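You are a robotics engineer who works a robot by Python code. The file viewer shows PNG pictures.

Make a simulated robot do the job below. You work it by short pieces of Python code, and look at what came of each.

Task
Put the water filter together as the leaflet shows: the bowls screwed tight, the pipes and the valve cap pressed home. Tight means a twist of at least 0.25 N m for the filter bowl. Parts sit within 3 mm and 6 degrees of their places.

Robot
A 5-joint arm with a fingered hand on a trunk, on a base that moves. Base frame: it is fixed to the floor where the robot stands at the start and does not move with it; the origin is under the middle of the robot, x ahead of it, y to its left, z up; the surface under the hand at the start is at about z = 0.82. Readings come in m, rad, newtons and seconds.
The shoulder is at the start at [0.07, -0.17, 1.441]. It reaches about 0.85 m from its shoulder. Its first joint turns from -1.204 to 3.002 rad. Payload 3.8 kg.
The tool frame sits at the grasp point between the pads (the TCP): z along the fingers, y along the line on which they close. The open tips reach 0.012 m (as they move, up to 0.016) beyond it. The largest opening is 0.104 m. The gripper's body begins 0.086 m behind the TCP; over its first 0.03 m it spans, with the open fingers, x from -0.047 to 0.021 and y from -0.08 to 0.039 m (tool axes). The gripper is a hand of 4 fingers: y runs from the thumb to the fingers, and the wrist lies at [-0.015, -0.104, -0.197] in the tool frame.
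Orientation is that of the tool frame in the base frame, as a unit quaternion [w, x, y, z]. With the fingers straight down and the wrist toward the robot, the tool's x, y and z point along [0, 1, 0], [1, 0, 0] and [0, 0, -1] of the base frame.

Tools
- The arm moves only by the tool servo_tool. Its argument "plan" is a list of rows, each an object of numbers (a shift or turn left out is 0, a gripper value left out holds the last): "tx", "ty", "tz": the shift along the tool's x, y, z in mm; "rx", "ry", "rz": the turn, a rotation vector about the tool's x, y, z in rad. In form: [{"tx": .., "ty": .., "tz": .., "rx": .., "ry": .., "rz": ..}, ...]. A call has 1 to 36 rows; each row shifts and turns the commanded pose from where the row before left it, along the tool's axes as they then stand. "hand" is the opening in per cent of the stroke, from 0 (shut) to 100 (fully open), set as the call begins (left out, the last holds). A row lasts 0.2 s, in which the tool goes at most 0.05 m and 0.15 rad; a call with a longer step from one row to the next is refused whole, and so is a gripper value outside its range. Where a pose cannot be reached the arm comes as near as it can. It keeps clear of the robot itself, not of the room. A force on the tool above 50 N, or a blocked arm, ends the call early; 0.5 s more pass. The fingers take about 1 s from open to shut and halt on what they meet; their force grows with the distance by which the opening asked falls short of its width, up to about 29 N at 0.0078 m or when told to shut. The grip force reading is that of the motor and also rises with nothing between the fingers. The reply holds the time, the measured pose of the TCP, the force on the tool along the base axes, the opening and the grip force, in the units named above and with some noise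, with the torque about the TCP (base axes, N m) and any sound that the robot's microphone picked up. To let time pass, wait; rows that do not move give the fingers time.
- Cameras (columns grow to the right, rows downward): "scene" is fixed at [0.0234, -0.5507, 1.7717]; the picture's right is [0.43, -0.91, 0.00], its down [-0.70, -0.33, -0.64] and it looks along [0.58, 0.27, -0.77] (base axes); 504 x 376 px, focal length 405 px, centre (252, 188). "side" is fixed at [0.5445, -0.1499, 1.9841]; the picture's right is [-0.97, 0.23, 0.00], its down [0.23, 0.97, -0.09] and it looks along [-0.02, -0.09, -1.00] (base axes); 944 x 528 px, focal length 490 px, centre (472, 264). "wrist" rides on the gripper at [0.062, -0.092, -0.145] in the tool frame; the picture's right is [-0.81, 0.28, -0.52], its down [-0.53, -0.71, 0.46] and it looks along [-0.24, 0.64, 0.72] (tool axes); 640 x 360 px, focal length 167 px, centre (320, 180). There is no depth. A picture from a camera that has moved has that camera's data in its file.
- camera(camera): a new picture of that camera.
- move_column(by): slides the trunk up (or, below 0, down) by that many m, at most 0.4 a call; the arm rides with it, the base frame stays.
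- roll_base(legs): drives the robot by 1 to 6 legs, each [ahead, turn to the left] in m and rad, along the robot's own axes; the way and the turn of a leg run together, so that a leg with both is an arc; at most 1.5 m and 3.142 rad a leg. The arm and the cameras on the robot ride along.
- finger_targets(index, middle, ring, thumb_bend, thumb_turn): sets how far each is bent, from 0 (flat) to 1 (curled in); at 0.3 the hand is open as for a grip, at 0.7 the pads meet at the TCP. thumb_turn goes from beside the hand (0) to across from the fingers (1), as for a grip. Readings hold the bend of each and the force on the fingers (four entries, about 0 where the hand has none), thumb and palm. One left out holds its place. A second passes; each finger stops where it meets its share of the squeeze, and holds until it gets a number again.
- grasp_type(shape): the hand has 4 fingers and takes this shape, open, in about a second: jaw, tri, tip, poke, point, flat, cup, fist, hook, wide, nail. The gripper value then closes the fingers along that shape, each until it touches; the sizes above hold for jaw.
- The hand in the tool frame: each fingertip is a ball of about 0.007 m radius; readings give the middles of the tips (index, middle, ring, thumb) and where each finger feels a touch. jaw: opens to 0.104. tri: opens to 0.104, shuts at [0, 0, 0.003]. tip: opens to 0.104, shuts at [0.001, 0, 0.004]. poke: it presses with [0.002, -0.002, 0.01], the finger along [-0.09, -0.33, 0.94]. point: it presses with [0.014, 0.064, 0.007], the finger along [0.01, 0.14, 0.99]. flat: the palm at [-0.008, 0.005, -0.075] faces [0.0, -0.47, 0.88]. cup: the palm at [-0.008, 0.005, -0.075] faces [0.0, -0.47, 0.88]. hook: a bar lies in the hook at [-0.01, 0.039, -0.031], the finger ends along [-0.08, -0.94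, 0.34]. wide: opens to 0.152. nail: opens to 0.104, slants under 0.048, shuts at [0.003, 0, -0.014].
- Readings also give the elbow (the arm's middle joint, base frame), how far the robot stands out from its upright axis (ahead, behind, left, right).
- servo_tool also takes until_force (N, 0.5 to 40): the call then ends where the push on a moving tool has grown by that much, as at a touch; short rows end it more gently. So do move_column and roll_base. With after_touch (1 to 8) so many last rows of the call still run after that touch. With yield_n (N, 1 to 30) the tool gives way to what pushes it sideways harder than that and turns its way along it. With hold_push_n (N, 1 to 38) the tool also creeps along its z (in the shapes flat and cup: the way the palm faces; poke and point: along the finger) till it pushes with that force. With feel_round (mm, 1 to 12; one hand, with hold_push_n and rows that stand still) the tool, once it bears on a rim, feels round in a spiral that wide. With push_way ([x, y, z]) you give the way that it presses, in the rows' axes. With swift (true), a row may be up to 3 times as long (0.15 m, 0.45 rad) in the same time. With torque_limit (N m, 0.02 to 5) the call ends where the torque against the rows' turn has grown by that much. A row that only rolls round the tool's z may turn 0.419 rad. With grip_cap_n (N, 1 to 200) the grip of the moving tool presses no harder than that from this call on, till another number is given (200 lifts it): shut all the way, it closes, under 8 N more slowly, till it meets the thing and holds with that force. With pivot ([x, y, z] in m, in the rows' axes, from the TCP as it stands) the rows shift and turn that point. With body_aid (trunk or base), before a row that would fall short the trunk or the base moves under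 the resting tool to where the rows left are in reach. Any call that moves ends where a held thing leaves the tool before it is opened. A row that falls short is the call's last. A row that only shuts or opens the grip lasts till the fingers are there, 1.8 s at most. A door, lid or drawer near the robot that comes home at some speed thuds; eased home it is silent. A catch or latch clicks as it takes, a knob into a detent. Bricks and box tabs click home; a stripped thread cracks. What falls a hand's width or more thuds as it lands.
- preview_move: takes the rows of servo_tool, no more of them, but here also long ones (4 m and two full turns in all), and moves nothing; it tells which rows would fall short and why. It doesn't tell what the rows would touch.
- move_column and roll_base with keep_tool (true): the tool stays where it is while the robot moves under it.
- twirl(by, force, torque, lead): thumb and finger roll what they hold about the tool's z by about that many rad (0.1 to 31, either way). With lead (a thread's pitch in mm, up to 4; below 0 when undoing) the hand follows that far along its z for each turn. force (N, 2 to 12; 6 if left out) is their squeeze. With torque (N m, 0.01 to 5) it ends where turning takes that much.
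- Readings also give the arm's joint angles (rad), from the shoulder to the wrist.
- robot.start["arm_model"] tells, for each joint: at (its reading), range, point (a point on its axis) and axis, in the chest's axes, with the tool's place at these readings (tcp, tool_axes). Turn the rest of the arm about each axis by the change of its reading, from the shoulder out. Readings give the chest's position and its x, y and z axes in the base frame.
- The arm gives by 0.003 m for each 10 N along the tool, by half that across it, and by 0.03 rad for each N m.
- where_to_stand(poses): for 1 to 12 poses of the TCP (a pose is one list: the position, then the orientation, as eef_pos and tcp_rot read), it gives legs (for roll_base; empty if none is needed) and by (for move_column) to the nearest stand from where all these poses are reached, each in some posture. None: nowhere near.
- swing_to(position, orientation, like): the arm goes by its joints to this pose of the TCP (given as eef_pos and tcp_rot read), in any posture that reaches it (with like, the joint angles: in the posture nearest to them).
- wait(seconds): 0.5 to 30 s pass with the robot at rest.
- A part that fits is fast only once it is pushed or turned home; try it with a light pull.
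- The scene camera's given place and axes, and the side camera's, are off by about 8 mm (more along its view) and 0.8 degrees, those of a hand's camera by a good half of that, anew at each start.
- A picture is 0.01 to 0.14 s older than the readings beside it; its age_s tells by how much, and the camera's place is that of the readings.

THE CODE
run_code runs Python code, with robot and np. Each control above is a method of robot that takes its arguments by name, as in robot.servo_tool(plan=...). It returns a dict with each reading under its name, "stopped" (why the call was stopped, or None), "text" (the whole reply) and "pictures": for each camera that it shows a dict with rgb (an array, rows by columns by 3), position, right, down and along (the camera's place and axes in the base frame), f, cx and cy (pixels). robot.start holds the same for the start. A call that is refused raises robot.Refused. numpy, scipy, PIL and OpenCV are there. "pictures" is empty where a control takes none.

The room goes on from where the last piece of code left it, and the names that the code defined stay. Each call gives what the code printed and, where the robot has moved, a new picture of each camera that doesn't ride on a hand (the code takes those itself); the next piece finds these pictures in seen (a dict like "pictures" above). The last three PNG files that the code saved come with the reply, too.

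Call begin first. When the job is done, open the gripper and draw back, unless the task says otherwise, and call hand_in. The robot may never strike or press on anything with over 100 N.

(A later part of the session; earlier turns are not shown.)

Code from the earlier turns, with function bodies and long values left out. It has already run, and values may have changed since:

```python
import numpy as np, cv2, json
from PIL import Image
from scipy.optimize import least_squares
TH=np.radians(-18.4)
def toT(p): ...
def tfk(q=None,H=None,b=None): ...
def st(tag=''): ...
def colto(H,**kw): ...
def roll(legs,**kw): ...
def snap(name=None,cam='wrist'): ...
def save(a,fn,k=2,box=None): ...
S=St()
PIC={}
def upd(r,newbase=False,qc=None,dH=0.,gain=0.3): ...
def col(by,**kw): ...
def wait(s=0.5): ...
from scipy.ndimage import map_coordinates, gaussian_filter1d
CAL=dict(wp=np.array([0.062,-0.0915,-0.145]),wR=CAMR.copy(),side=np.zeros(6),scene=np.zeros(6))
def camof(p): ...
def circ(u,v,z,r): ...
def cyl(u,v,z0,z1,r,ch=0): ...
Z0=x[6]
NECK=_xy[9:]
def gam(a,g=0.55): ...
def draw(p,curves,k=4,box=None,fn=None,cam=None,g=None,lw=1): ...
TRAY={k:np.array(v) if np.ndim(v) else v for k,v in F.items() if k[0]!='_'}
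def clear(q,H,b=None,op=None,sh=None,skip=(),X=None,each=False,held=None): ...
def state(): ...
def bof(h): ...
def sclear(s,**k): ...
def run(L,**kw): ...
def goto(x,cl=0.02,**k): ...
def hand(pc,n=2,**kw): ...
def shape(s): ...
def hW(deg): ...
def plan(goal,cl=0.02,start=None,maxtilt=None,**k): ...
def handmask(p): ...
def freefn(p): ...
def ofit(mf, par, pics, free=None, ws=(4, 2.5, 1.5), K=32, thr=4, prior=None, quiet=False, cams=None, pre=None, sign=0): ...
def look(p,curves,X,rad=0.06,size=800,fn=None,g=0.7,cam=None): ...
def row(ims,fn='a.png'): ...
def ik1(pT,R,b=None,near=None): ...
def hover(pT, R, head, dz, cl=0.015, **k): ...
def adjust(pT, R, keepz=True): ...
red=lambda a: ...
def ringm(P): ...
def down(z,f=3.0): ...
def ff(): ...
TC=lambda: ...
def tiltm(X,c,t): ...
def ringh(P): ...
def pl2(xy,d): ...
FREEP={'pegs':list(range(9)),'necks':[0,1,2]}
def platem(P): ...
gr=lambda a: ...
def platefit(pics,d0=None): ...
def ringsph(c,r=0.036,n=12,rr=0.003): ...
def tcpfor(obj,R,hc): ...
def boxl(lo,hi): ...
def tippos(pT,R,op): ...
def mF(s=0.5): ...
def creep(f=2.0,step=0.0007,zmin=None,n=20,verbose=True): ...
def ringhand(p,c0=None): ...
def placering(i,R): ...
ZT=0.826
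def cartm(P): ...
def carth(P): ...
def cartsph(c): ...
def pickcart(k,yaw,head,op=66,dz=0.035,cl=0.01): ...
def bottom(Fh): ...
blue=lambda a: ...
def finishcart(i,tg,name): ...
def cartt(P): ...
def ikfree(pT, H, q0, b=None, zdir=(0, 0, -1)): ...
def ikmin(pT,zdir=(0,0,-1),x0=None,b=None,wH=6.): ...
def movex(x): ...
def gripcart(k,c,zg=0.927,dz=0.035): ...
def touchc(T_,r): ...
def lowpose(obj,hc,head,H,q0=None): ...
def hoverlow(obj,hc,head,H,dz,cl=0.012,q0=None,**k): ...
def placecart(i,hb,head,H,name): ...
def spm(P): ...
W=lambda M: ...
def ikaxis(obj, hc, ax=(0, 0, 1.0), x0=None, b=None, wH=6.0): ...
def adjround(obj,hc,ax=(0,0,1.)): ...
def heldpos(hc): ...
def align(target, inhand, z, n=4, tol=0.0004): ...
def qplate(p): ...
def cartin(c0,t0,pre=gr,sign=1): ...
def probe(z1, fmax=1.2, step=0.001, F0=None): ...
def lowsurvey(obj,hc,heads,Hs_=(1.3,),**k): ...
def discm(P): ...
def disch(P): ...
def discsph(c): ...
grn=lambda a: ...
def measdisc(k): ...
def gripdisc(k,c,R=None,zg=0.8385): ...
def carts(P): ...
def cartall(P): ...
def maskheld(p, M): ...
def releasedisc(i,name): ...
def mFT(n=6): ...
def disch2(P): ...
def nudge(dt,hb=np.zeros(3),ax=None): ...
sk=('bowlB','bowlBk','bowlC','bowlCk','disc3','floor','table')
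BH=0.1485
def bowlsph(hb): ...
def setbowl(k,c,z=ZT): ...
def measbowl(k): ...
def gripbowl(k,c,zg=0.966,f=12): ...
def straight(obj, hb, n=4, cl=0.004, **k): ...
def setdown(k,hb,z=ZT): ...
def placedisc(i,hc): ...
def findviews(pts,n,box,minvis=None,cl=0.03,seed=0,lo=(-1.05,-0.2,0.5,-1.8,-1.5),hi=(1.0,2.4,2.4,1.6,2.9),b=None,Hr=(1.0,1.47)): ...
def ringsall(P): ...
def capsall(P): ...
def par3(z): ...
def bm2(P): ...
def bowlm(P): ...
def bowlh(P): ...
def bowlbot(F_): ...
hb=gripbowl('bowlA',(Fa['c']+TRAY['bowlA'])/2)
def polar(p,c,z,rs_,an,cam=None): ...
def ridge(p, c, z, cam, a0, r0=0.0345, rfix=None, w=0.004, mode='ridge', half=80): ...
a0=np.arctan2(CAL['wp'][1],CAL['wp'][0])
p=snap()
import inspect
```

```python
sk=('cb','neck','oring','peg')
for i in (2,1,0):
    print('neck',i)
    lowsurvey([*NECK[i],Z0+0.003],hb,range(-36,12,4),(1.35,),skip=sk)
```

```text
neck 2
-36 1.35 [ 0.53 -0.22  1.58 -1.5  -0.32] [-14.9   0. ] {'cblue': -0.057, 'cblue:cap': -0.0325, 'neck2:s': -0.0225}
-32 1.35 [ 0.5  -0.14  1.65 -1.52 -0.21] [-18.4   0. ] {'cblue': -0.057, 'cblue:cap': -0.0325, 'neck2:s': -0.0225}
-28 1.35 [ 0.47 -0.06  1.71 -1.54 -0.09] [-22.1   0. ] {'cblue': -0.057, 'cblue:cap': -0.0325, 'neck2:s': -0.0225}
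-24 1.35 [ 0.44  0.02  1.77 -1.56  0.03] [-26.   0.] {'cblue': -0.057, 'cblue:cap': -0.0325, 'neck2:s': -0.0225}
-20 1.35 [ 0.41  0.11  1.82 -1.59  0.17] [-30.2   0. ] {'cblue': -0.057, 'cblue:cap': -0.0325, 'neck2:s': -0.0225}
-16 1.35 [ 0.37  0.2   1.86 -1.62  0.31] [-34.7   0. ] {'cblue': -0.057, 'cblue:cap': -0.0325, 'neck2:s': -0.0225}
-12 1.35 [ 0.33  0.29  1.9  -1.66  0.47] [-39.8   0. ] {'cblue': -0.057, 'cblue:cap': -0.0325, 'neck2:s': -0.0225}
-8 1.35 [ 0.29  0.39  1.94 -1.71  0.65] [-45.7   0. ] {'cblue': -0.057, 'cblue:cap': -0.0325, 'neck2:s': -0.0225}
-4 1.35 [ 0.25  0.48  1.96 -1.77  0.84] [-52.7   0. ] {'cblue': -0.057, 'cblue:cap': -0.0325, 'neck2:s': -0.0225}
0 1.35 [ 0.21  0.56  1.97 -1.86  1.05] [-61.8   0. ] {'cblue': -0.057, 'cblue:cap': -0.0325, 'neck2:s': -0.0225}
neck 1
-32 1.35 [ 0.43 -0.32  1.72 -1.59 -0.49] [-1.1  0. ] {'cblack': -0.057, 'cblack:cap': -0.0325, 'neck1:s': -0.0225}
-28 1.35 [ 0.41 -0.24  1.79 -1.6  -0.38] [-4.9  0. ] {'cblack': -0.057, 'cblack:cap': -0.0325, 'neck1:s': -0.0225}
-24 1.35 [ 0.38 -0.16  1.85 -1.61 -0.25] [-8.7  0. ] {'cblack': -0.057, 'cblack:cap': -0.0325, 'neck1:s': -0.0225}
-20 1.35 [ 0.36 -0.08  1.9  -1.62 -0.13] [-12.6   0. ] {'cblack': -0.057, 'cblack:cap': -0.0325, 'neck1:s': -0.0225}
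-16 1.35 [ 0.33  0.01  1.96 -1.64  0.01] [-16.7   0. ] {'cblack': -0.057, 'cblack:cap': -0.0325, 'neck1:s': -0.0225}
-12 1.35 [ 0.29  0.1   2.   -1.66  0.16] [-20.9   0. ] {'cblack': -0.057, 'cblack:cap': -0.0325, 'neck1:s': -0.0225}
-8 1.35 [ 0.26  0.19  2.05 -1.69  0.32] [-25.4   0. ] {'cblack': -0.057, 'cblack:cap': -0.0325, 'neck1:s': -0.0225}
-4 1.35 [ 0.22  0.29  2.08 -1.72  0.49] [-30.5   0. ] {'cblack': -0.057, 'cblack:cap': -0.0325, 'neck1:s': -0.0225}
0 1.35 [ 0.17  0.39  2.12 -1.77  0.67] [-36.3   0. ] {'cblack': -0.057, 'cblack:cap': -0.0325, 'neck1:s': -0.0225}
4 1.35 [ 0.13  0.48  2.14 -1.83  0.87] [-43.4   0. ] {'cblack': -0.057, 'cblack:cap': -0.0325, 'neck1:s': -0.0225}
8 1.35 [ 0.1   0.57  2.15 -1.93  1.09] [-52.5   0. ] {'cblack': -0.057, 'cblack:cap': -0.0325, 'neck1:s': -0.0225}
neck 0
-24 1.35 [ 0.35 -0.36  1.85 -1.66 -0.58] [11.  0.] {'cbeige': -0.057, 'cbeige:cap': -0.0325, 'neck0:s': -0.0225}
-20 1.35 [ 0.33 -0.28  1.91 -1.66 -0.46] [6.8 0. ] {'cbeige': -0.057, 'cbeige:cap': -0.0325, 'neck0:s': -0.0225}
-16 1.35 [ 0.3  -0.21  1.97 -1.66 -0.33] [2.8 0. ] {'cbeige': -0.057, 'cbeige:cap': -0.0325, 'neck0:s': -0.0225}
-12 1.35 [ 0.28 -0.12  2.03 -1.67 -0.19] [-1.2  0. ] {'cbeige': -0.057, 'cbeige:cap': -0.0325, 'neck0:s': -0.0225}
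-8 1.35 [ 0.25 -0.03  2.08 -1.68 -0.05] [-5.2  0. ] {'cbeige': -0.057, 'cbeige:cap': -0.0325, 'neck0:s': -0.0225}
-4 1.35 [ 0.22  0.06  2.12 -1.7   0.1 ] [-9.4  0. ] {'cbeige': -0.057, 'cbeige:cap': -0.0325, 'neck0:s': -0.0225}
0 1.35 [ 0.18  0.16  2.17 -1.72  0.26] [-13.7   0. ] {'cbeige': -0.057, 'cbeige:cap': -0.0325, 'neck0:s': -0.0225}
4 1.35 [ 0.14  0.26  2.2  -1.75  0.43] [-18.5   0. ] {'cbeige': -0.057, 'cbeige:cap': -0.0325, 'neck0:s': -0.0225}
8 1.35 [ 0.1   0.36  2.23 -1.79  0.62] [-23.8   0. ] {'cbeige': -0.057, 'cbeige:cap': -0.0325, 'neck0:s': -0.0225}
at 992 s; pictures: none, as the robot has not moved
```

```python
print(S.r['text'])
for h in (30,0,-16,-24): print(h,toT([*bof(hW(h))[:2],0]))
SKN=lambda i:(['cbeige','cblack','cblue'][i],'neck%d'%i,'oring%d'%i,'plate')
for i in (2,1,0):
    print('neck',i)
    lowsurvey([*NECK[i],Z0+0.003],hb,range(-28,4,8),(1.35,),skip=SKN(i))
save(row([gam(seen['scene']['rgb']),]),'a.png') if False else None
Image.fromarray(seen['side']['rgb']).save('side.png');Image.fromarray(seen['scene']['rgb']).resize((1008,752)).save('scene.png')
```

```text
time_s: 992.4
eef_pos: [0.6417, -0.1232, 1.1386]
tcp_rot: [-0.001, 0.826, 0.563, -0.001]
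ft_force: [-0.2, -0.3, -2.6]
mean force: [0.0, -0.02, -1.24]
torque: [0.01, 0.0, 0.01]
opening: 0.0294
gripper_force: 12.4
shape: tri
bend: [0.59, 0.58, 1.0, 0.57, 1.0]
finger forces: [7.7, 6.2, 0.0, 0.0, 12.4, 0.1]
fingertips: [[0.0076, 0.0206, 0.0037], [-0.0078, 0.0216, 0.0043], [-0.0248, -0.0037, -0.0661], [-0.0001, -0.0257, 0.003]]
touch: [[0.0067, 0.0172, 0.0038], [-0.0063, 0.0187, 0.0039], -, [-0.0001, -0.0208, 0.003]]
joint angles: [0.241, 0.349, 0.0, 2.053, 0.0, -1.751, 0.586]
elbow: [0.3182, -0.18, 1.1788]
trunk travel left (down, up): [-0.933, 0.007]
robot x, y, heading: [0.0902, 0.0629, 0.201]
stands out: [0.554, 0.272, 0.309, 0.35]
chest position: [0.0906, 0.0637, 1.4799]
chest axes: [[0.9796, 0.2008, -0.0002], [-0.2008, 0.9796, 0.0003], [0.0002, -0.0002, 1.0]]
30 [0.0651 0.0886 0.    ]
0 [0.0651 0.0886 0.    ]
-16 [0.0651 0.0886 0.    ]
-24 [0.0651 0.0886 0.    ]
neck 2
-28 1.35 [ 0.47 -0.06  1.71 -1.54 -0.09] [-22.1   0. ] {'oring1': 0.0183, 'neck1': 0.026, 'cblack:cap': 0.0289}
-20 1.35 [ 0.41  0.11  1.82 -1.59  0.17] [-30.2   0. ] {'oring1': 0.0174, 'neck1': 0.025, 'cblack:cap': 0.0289}
-12 1.35 [ 0.33  0.29  1.9  -1.66  0.47] [-39.8   0. ] {'oring1': 0.0175, 'neck1': 0.0251, 'cblack:cap': 0.0289}
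-4 1.35 [ 0.25  0.48  1.96 -1.77  0.84] [-52.7   0. ] {'oring1': 0.0182, 'neck1': 0.0258, 'cblack:cap': 0.0289}
neck 1
-28 1.35 [ 0.41 -0.24  1.79 -1.6  -0.38] [-4.9  0. ] {'oring0': 0.0172, 'oring2': 0.0173, 'neck0': 0.0249}
-20 1.35 [ 0.36 -0.08  1.9  -1.62 -0.13] [-12.6   0. ] {'oring0': 0.0177, 'oring2': 0.0178, 'neck0': 0.0253}
-12 1.35 [ 0.29  0.1   2.   -1.66  0.16] [-20.9   0. ] {'oring0': 0.0185, 'oring2': 0.0185, 'neck0': 0.0261}
-4 1.35 [ 0.22  0.29  2.08 -1.72  0.49] [-30.5   0. ] {'oring0': 0.0173, 'oring2': 0.0174, 'neck0': 0.025}
neck 0
-20 1.35 [ 0.33 -0.28  1.91 -1.66 -0.46] [6.8 0. ] {'oring1': 0.0181, 'neck1': 0.0257, 'cblack:cap': 0.0289}
-12 1.35 [ 0.28 -0.12  2.03 -1.67 -0.19] [-1.2  0. ] {'oring1': 0.0173, 'neck1': 0.0249, 'cblack:cap': 0.0289}
-4 1.35 [ 0.22  0.06  2.12 -1.7   0.1 ] [-9.4  0. ] {'oring1': 0.0174, 'neck1': 0.025, 'cblack:cap': 0.0289}
at 992 s; pictures: side.png, scene.png
```

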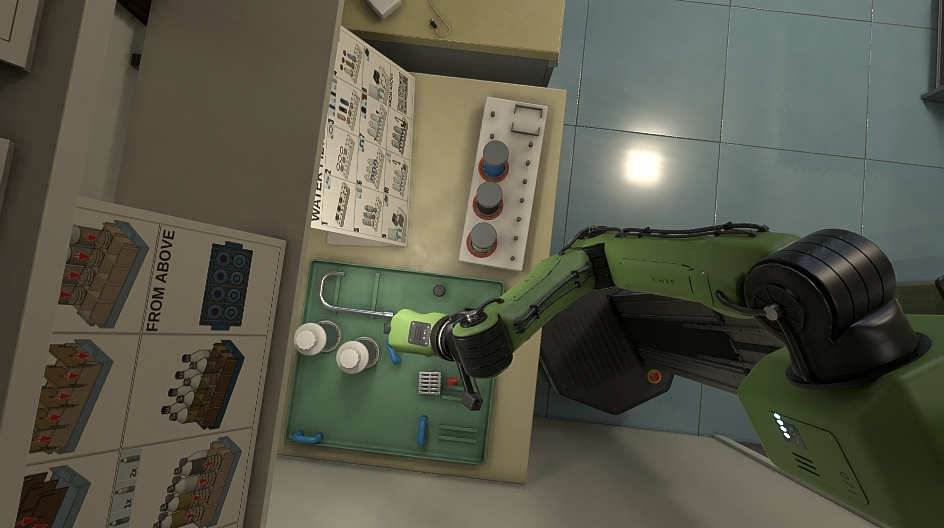

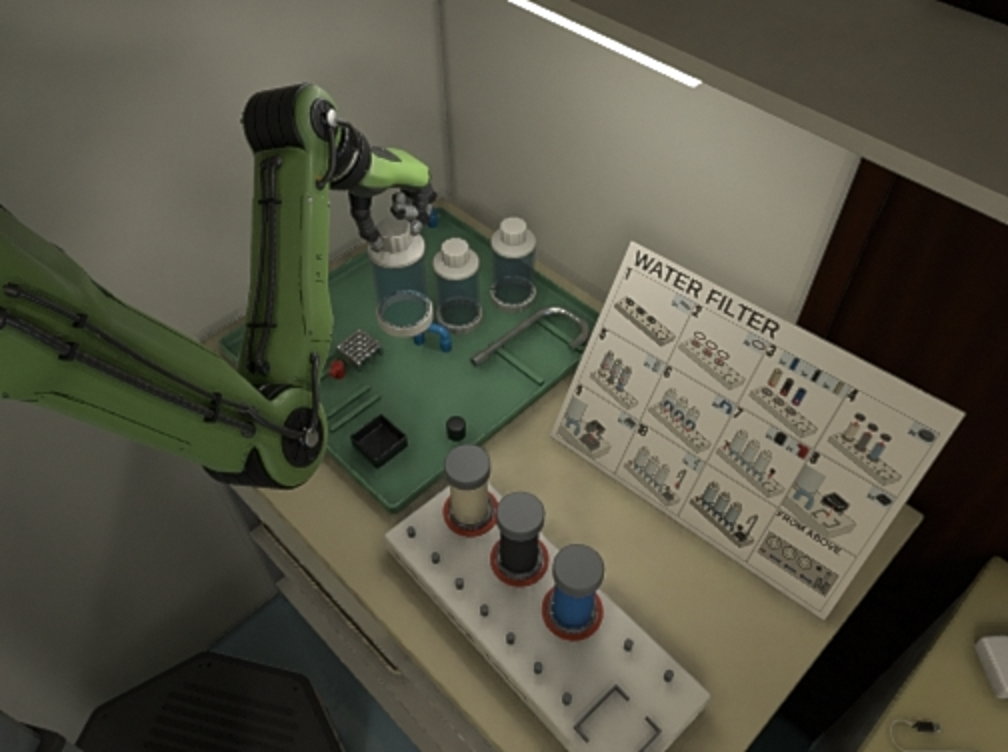

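```python
r=roll([[-0.12,0]]);print(r['stopped'],toT([*S.b[:2],0]),np.degrees(S.b[2]-TH));st()
r=roll([[0,hW(0)-S.b[2]]]);print(r['stopped'],toT([*S.b[:2],0]),np.degrees(S.b[2]-TH));st()
r=roll([[0.06-toT([*S.b[:2],0])[0],0]]);print(r['stopped'],toT([*S.b[:2],0]),np.degrees(S.b[2]-TH));wait();st()
for i in (2,1,0):
    print('neck',i)
    lowsurvey([*NECK[i],Z0+0.003],hb,range(-22,4,4),(1.35,),skip=SKN(i))
```

```text
None [-0.034   0.0307  0.    ] 30.07176262514431
 t=994 T [0.5484 0.029  1.1386] read [0.5489 0.029  1.1378] yaw -2.9 tilt 0.2 q [ 0.2385  0.3494  2.0544 -1.7501  0.587 ] H 1.4800 F [0.0, 0.6, -1.5] open 0.0294 grip 12.2 stop None ['touch: [[0.0063, 0.0172, 0.0046], [-0.0067, 0.0175, 0.0038], -, [0.0, -0.0207, 0.0028]]']
None [-0.0365  0.0297  0.    ] 0.02121816300429509
 t=996 T [ 0.4669 -0.2632  1.1386] read [ 0.4668 -0.2627  1.138 ] yaw -32.9 tilt 0.2 q [ 0.239   0.3488  2.0542 -1.7507  0.5868] H 1.4800 F [0.1, 0.9, -0.5] open 0.0306 grip 12.1 stop None ['touch: [[0.0067, 0.0174, 0.0039], [-0.0079, 0.0163, 0.0027], -, [0.0011, -0.0213, 0.0028]]']
None [0.0586 0.029  0.    ] 0.06289347314475109
 t=998 T [ 0.5625 -0.2633  1.1386] read [ 0.5633 -0.2634  1.1383] yaw -32.9 tilt 0.2 q [ 0.2396  0.3483  2.0535 -1.7509  0.5866] H 1.4800 F [0.3, 0.1, -0.9] open 0.0303 grip 11.5 stop None ['mean force: [-0.18, -0.27, -1.14]', 'touch: [[0.0066, 0.0171, 0.0043], [-0.0072, 0.0164, 0.0038], -, [0.0004, -0.0207, 0.0038]]']
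neck 2
-22 1.35 [ 0.39 -0.06  1.85 -1.6  -0.09] [-16.6   0. ] {'oring1': 0.0183, 'neck1': 0.026, 'cblack:cap': 0.0289}
-18 1.35 [ 0.36  0.03  1.9  -1.62  0.04] [-20.6   0. ] {'oring1': 0.0186, 'neck1': 0.0262, 'cblack:cap': 0.0289}
-14 1.35 [ 0.33  0.12  1.95 -1.64  0.19] [-24.9   0. ] {'oring1': 0.0179, 'neck1': 0.0255, 'cblack:cap': 0.0289}
-10 1.35 [ 0.29  0.21  1.99 -1.67  0.35] [-29.6   0. ] {'oring1': 0.0174, 'neck1': 0.0251, 'cblack:cap': 0.0289}
-6 1.35 [ 0.25  0.31  2.03 -1.71  0.51] [-34.8   0. ] {'oring1': 0.0173, 'neck1': 0.0249, 'cblack:cap': 0.0289}
-2 1.35 [ 0.2   0.41  2.06 -1.76  0.7 ] [-40.8   0. ] {'oring1': 0.0176, 'neck1': 0.0252, 'cblack:cap': 0.0289}
2 1.35 [ 0.16  0.5   2.08 -1.83  0.9 ] [-48.2   0. ] {'oring1': 0.0186, 'neck1': 0.0263, 'cblack:cap': 0.0289}
neck 1
-22 1.35 [ 0.35 -0.26  1.88 -1.64 -0.41] [2.1 0. ] {'oring0': 0.0175, 'oring2': 0.0175, 'neck0': 0.0251}
-18 1.35 [ 0.33 -0.18  1.94 -1.64 -0.28] [-1.9  0. ] {'oring0': 0.0173, 'oring2': 0.0173, 'neck0': 0.0249}
-14 1.35 [ 0.3  -0.09  2.   -1.65 -0.14] [-5.8  0. ] {'oring0': 0.0172, 'oring2': 0.0173, 'neck0': 0.0249}
-10 1.35 [ 0.27 -0.    2.05 -1.67 -0.  ] [-9.9  0. ] {'oring0': 0.0174, 'oring2': 0.0175, 'neck0': 0.0251}
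-6 1.35 [ 0.24  0.09  2.09 -1.69  0.15] [-14.1   0. ] {'oring0': 0.0179, 'oring2': 0.0179, 'neck0': 0.0255}
-2 1.35 [ 0.2   0.19  2.13 -1.71  0.31] [-18.6   0. ] {'oring0': 0.0186, 'oring2': 0.0187, 'neck0': 0.0263}
2 1.35 [ 0.16  0.29  2.17 -1.75  0.49] [-23.5   0. ] {'oring0': 0.018, 'oring2': 0.0181, 'neck0': 0.0257}
neck 0
-14 1.35 [ 0.29 -0.31  1.96 -1.68 -0.5 ] [14.7  0. ] {'oring1': 0.0181, 'neck1': 0.0257, 'cblack:cap': 0.0289}
-10 1.35 [ 0.27 -0.23  2.02 -1.68 -0.37] [10.5  0. ] {'oring1': 0.0188, 'neck1': 0.0264, 'cblack:cap': 0.0289}
-6 1.35 [ 0.24 -0.14  2.07 -1.69 -0.23] [6.5 0. ] {'oring1': 0.018, 'neck1': 0.0257, 'cblack:cap': 0.0289}
-2 1.35 [ 0.22 -0.05  2.12 -1.7  -0.08] [2.5 0. ] {'oring1': 0.0175, 'neck1': 0.0252, 'cblack:cap': 0.0289}
2 1.35 [ 0.18  0.04  2.17 -1.71  0.07] [-1.6  0. ] {'oring1': 0.0173, 'neck1': 0.0249, 'cblack:cap': 0.0289}
at 998 s; pictures: scene, side
```

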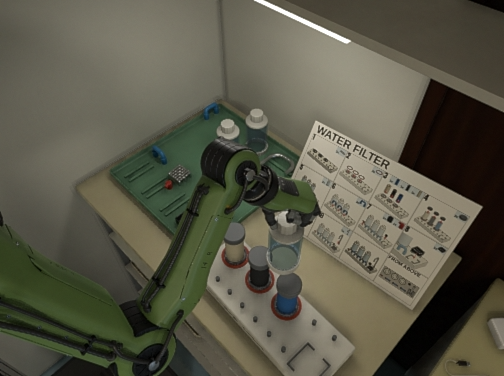

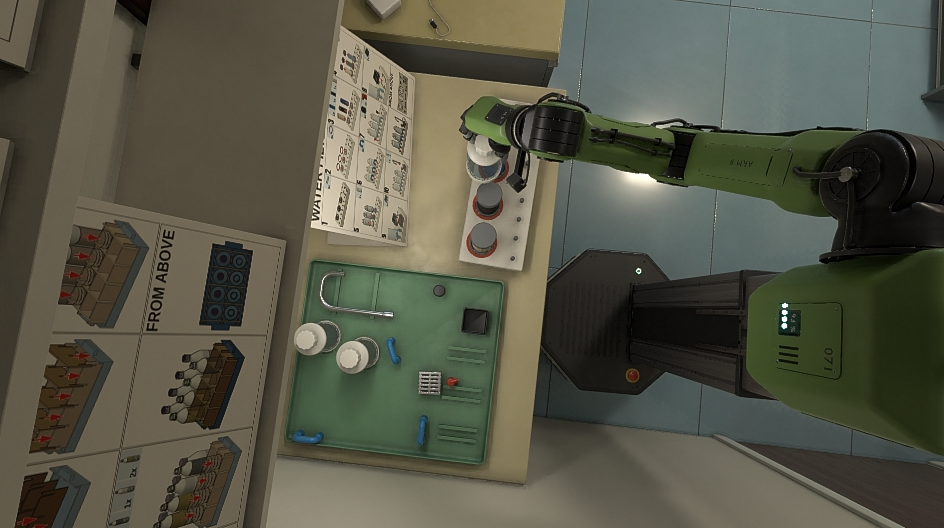

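```python
def hoverbowl(i,head,hb):
    ok=hoverlow([*NECK[i],Z0+0.003],hb,head,1.345,0.13,cl=0.008,maxtilt=12);wait();st();return ok
print(hoverbowl(2,-19.5,hb))
a0=np.arctan2(CAL['wp'][1],CAL['wp'][0])
p=snap('b1');Fq=qplate(p);print(Fq);print(ridge(p,hb,hb[2]-0.0146,TC(),a0))
Image.fromarray(draw(p,platem(Fq),2,(0,0,640,360))).save('a.png')
```

```text
t=1005 T [ 0.539  -0.3026  1.1332] read [ 0.5387 -0.3041  1.1323] yaw -19.2 tilt 0.0 q [ 0.3773 -0.0031  1.8938 -1.6255 -0.0057] H 1.4750 F [0.6, -0.4, -2.4] open 0.0301 grip 12.1 stop None ['mean force: [-0.17, 0.3, -1.23]', 'touch: [[0.007, 0.0171, 0.0033], [-0.0087, 0.018, 0.0035], -, [-0.0006, -0.0208, 0.0033]]']
True
{'d': array([ 0.0009,  0.0012, -0.0006]), 'dz': np.float64(0.000806362644139801)}
(array([-0.0022,  0.0003]), np.float64(0.037121898989560725), np.float64(0.00014053889323768776), np.float64(1.0))
at 1005 s; pictures: scene, side, a.png
```

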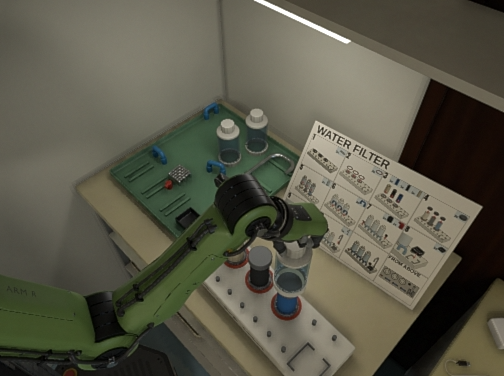

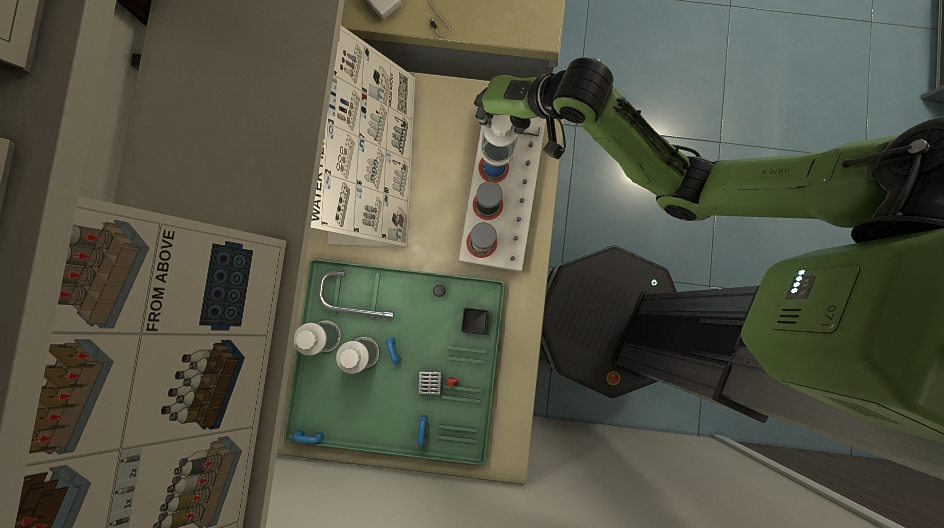

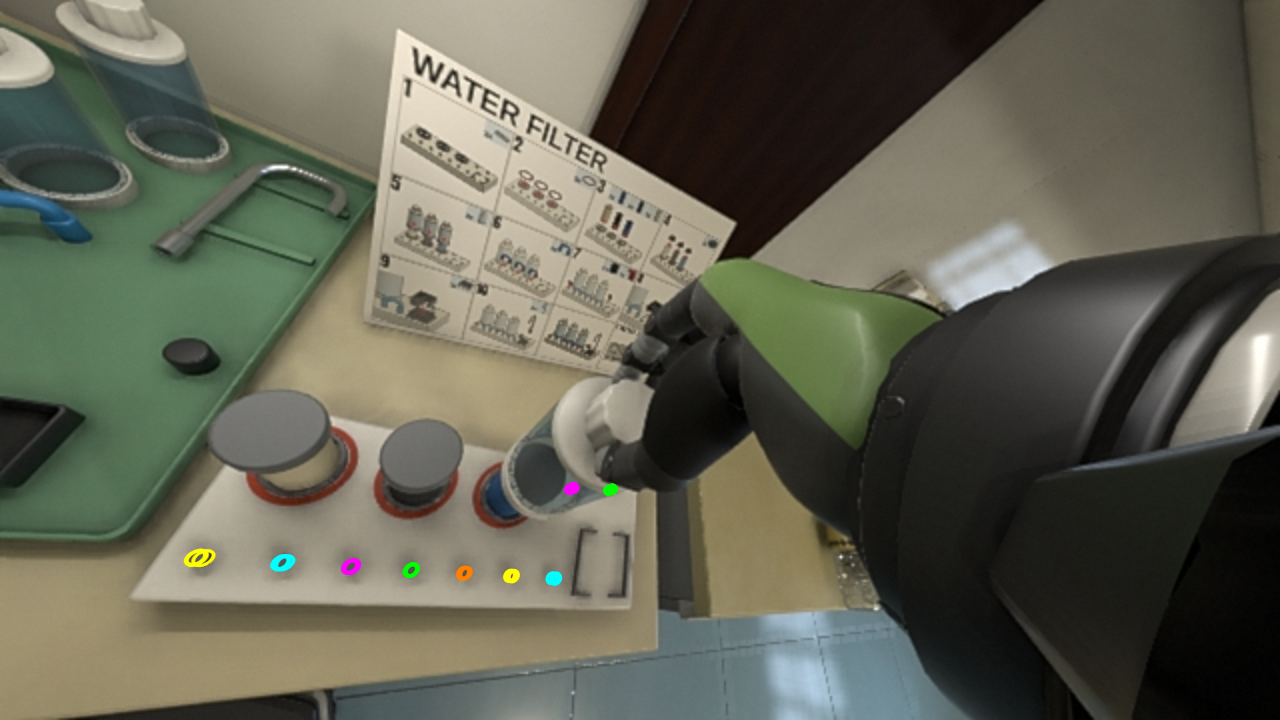

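```python
FREEP['pegs']=[0,1,2,3,4,5,6]
def showcol(p,c,hb,rs=(0.0346,),size=900):
    z=hb[2]-0.0146
    return look(p,[circ(*c[:2],z,r_) for r_ in rs],[hb[0],hb[1],z],0.06,size,cam=TC())
for rf in (None,0.0346):
    for w in (0.004,0.002):
        print(rf,w,ridge(p,[-0.0008,-0.0025],hb[2]-0.0146,TC(),a0,rfix=rf,w=w))
im0=look(p,[],[hb[0],hb[1],hb[2]-0.0146],0.06,800,cam=TC())
Image.fromarray(np.hstack([im0,showcol(p,[-0.0008,-0.0025],hb,size=800)])).save('a.png')
```

```text
None 0.004 (array([-0.0023,  0.0003]), np.float64(0.03713230554022778), np.float64(0.00018169440296054995), np.float64(1.0))
None 0.002 (array([-0.0022,  0.0003]), np.float64(0.03711321161405584), np.float64(0.00020498093276864748), np.float64(1.0))
0.0346 0.004 (array([-0.0022,  0.0002]), np.float64(0.03705365707871628), np.float64(0.00014465901849455842), np.float64(1.0))
0.0346 0.002 (array([-0.0022,  0.0002]), np.float64(0.037075630051440274), np.float64(0.00019350916221939213), np.float64(1.0))
at 1005 s; pictures: a.png
```

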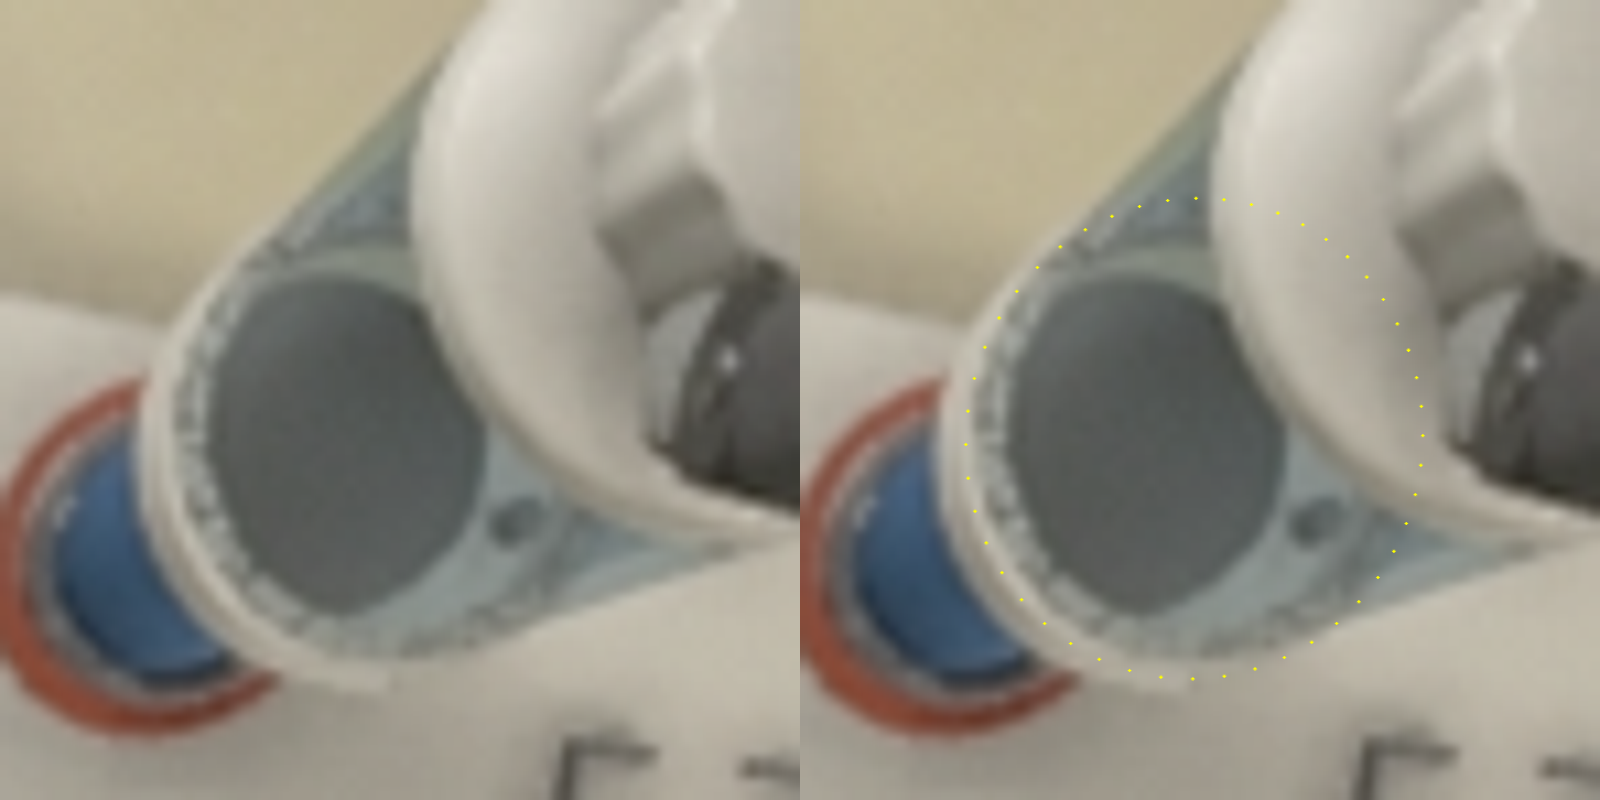

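```python
def ridgef(p,c,hb,r0=0.0346,half=55,w=0.002):
    c=np.array(c[:2],float);an=a0+np.radians(np.arange(-half,half+1,3.));z=hb[2]-0.0146
    for it in range(2):
        rs_=np.arange(r0-w,r0+w,0.0001);g=polar(p,c,z,rs_,an,TC())@[0.4,0.3,0.3]
        g=gaussian_filter1d(gaussian_filter1d(g,3,axis=0,mode='nearest'),5,axis=1,mode='nearest')
        i=g.argmax(1);ok=(i>2)&(i<len(rs_)-3);X=(c+np.c_[np.cos(an),np.sin(an)]*rs_[i][:,None])[ok]
        s=least_squares(lambda x:np.linalg.norm(X-x,axis=1)-r0,c,loss='cauchy',f_scale=0.0003,x_scale=1e-3);c=s.x
    return c,np.median(np.abs(s.fun)),ok.mean()
cc=ridgef(p,[-0.0008,-0.0025],hb);print(cc)
def bowlaxis(cc,hb):
    ax=np.r_[cc-hb[:2],hb[2]-0.0146-0.004];ax/=np.linalg.norm(ax);return np.r_[cc,hb[2]-0.0146]+ax*0.0146,ax
cc=np.array([-0.0008,-0.0025])*0.5+cc[0]*0.5
hb2,ax=bowlaxis(cc,hb);print(hb2,ax)
Fq=qplate(p);c=pl2(NECK[2],Fq['d']);print(c)
adjround([*c,0.985],hb2,ax);wait();st()
p=snap();Fq=qplate(p);print(Fq,pl2(NECK[2],Fq['d']),heldpos(hb2))
r=down(tfk()[0][2]-0.035,4);wait();st();print(mFT(2))
```

```text
(array([-0.0004, -0.0018]), np.float64(0.000245744275963973), np.float64(1.0))
[-0.0007 -0.0024  0.1401] [-0.0074 -0.0141  0.9999]
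[ 0.5398 -0.3008]
 t=1007 T [ 0.5404 -0.3012  1.1249] read [ 0.5411 -0.3013  1.1239] yaw -19.6 tilt 0.9 q [ 0.3617 -0.0057  1.8925 -1.5947  0.0037] H 1.4716 F [-0.1, -0.5, -1.0] open 0.0301 grip 11.8 stop None ['mean force: [0.08, -0.11, -1.28]', 'touch: [[0.0069, 0.0173, 0.0044], [-0.0082, 0.0184, 0.0039], -, [-0.0001, -0.0207, 0.0028]]']
{'d': array([0.0007, 0.0011, 0.0004]), 'dz': np.float64(-0.00011320686382670252)} [ 0.5397 -0.3009] [ 0.5401 -0.3008  0.9848]
 t=1010 T [ 0.5402 -0.3013  1.0899] read [ 0.5392 -0.3021  1.0893] yaw -19.6 tilt 0.9 q [ 0.3616 -0.0056  1.8925 -1.5947  0.0037] H 1.4366 F [1.0, 0.5, -1.3] open 0.0306 grip 12.4 stop None ['mean force: [0.25, -0.11, -1.08]', 'touch: [[0.0085, 0.0168, 0.004], [-0.0069, 0.0172, 0.0025], -, [-0.0005, -0.0209, 0.0029]]']
(array([ 0.1202,  0.0347, -1.2   ]), array([-0.0031,  0.0253,  0.02  ]))
at 1011 s; pictures: scene, side
```

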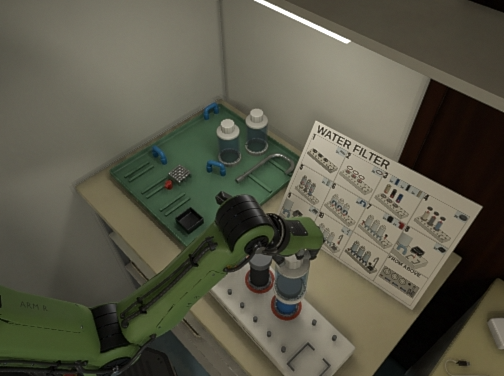

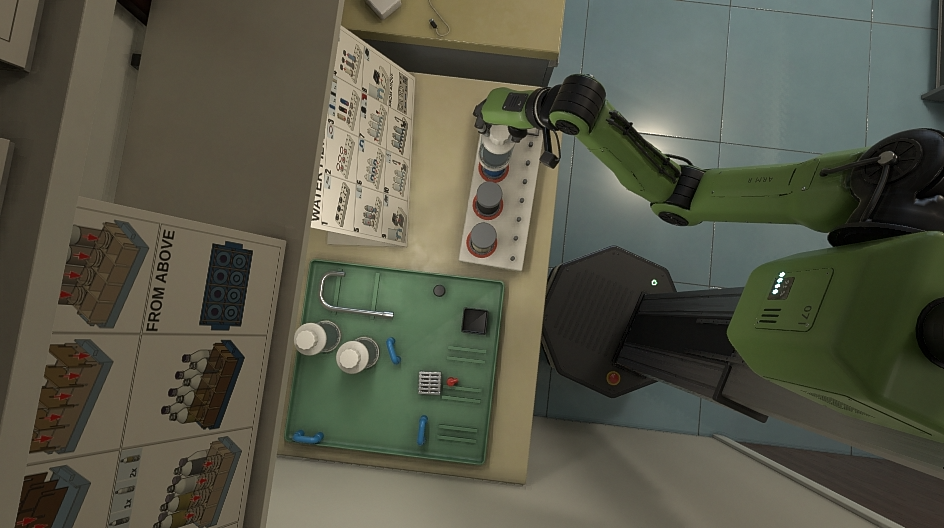

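```python
r=down(Z0+0.0123+0.004+hb[2],4);wait();st();print(mFT(2))
p=snap('b2');Fq=qplate(p);print(Fq,pl2(NECK[2],Fq['d']),heldpos(hb2));print(ridgef(p,cc,hb))
c=pl2(NECK[2],Fq['d'])
ps=snap(None,'scene')
Image.fromarray(np.hstack([look(p,[circ(*c,Z0+0.003,0.0356)],[*c,0.88],0.06,800),look(ps,[],[*c,0.92],0.1,800)])).save('a.png')
```

```text
t=1017 T [ 0.5404 -0.3014  1.017 ] read [ 0.5409 -0.3018  1.0173] yaw -19.6 tilt 0.9 q [ 0.3619 -0.0056  1.8925 -1.595   0.0036] H 1.3635 F [0.6, 0.7, -1.3] open 0.0302 grip 12.1 stop None ['mean force: [0.0, -0.19, -1.66]', 'touch: [[0.0069, 0.0172, 0.0041], [-0.0083, 0.0172, 0.0038], -, [0.0002, -0.0211, 0.0034]]']
(array([ 0.027 ,  0.1723, -1.175 ]), array([-0.0221,  0.0032, -0.01  ]))
{'d': array([0.0007, 0.0013, 0.0002]), 'dz': np.float64(-9.981205292131696e-05)} [ 0.5397 -0.3006] [ 0.54   -0.301   0.8769]
(array([ 0.0005, -0.0009]), np.float64(0.000175982764845109), np.float64(0.7837837837837838))
at 1018 s; pictures: scene, side, a.png
```

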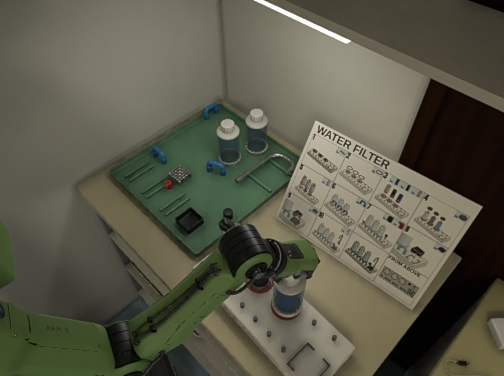

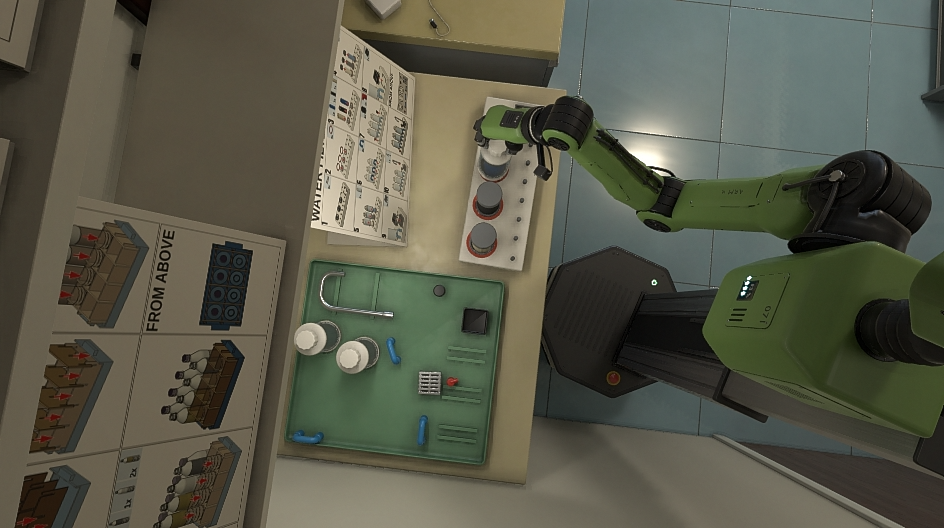

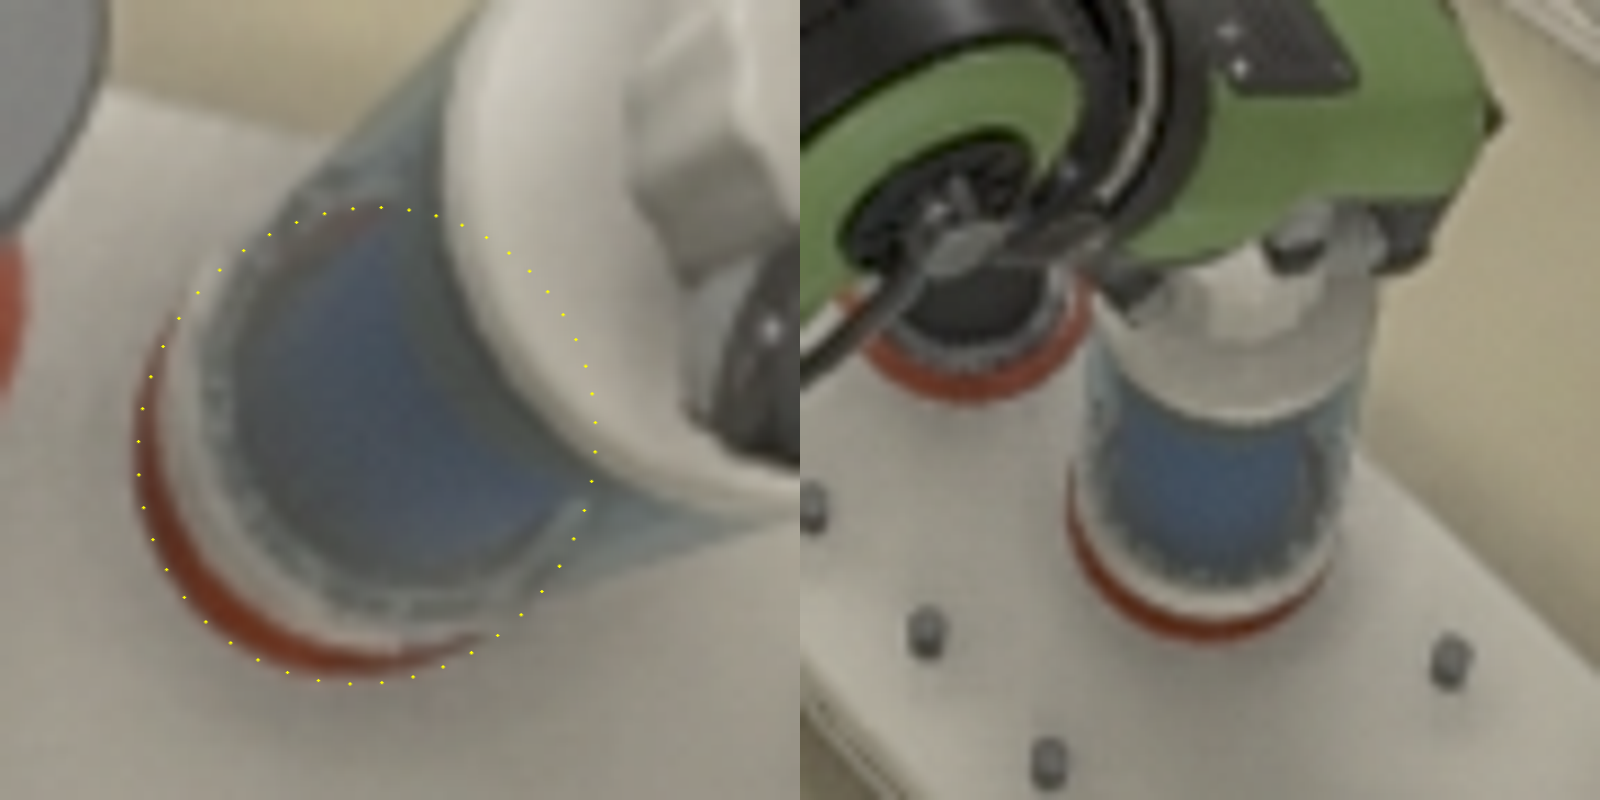

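```python
F00,T00=mFT(6);print(F00,T00)
ok,F_=probe(Z0+0.002+hb[2],1.2,0.001,F00);print(ok,F_,'bottom z',heldpos(hb2)[2]-Z0)
F1,T1=mFT(6);print(F1-F00,T1-T00);st()
```

```text
[-0.0164 -0.1144 -1.025 ] [-0.0095 -0.0084  0.    ]
  contact at 1.0103 [0.2 0.4 3.6]
False [0.2126 0.3799 3.63  ] bottom z 0.00970026791545242
[ 0.2082 -0.0344  3.8467] [0.0074 0.0253 0.015 ]
 t=1032 T [ 0.5401 -0.3017  1.0103] read [ 0.5393 -0.3023  1.0111] yaw -19.6 tilt 0.8 q [ 0.3626 -0.005   1.8931 -1.5971  0.0035] H 1.3565 F [0.4, -0.6, 2.6] open 0.0319 grip 12.4 stop None ['mean force: [0.2, -0.55, 2.84]', 'touch: [[0.0072, 0.017, 0.004], [-0.0074, 0.0191, 0.0038], -, [0.0002, -0.0197, 0.003]]']
at 1033 s; pictures: scene, side
```

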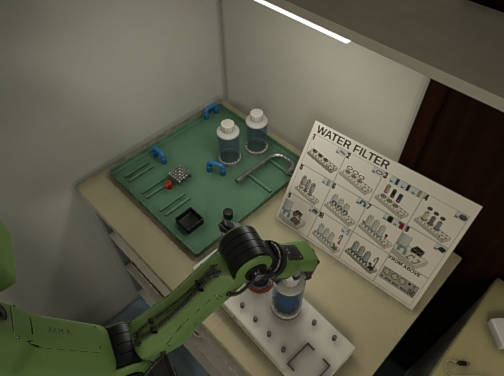

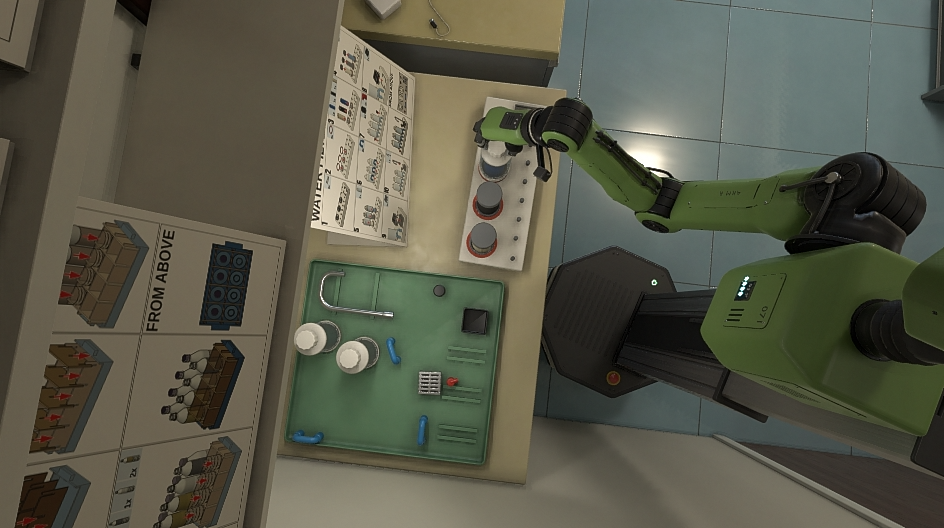

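```python
col(0.0007);print(mF()-F00)
hand(55,4);S.held=None;wait();st()
p=snap('b3');Fq=qplate(p);c=pl2(NECK[2],Fq['d'])
Fb=ofit(bowlm,dict(c=c,z=Z0+0.011),[p],free=['c'],ws=(3,2,1.5));print(Fb,c)
ps=snap(None,'scene')
Image.fromarray(np.hstack([look(p,bowlm(dict(c=c,z=Z0+0.011)),[*c,0.93],0.08,800),look(ps,[],[*c,0.92],0.1,800)])).save('a.png')
```

```text
[ 0.3229 -0.3633  3.905 ]
 t=1036 T [ 0.5401 -0.3017  1.011 ] read [ 0.54   -0.3016  1.0105] yaw -19.6 tilt 0.8 q [ 0.3625 -0.0051  1.8934 -1.5972  0.0033] H 1.3572 F [0.6, 0.2, 0.4] open 0.0582 grip 0.0 stop None ['mean force: [-0.08, -0.27, 0.23]']
fit n 60 med 0.39 inl 0.55 {'c': [0.5392, -0.3015]}
{'c': array([ 0.5392, -0.3015]), 'z': np.float64(0.8714796809363009)} [ 0.539  -0.3019]
at 1036 s; pictures: scene, side, a.png
```

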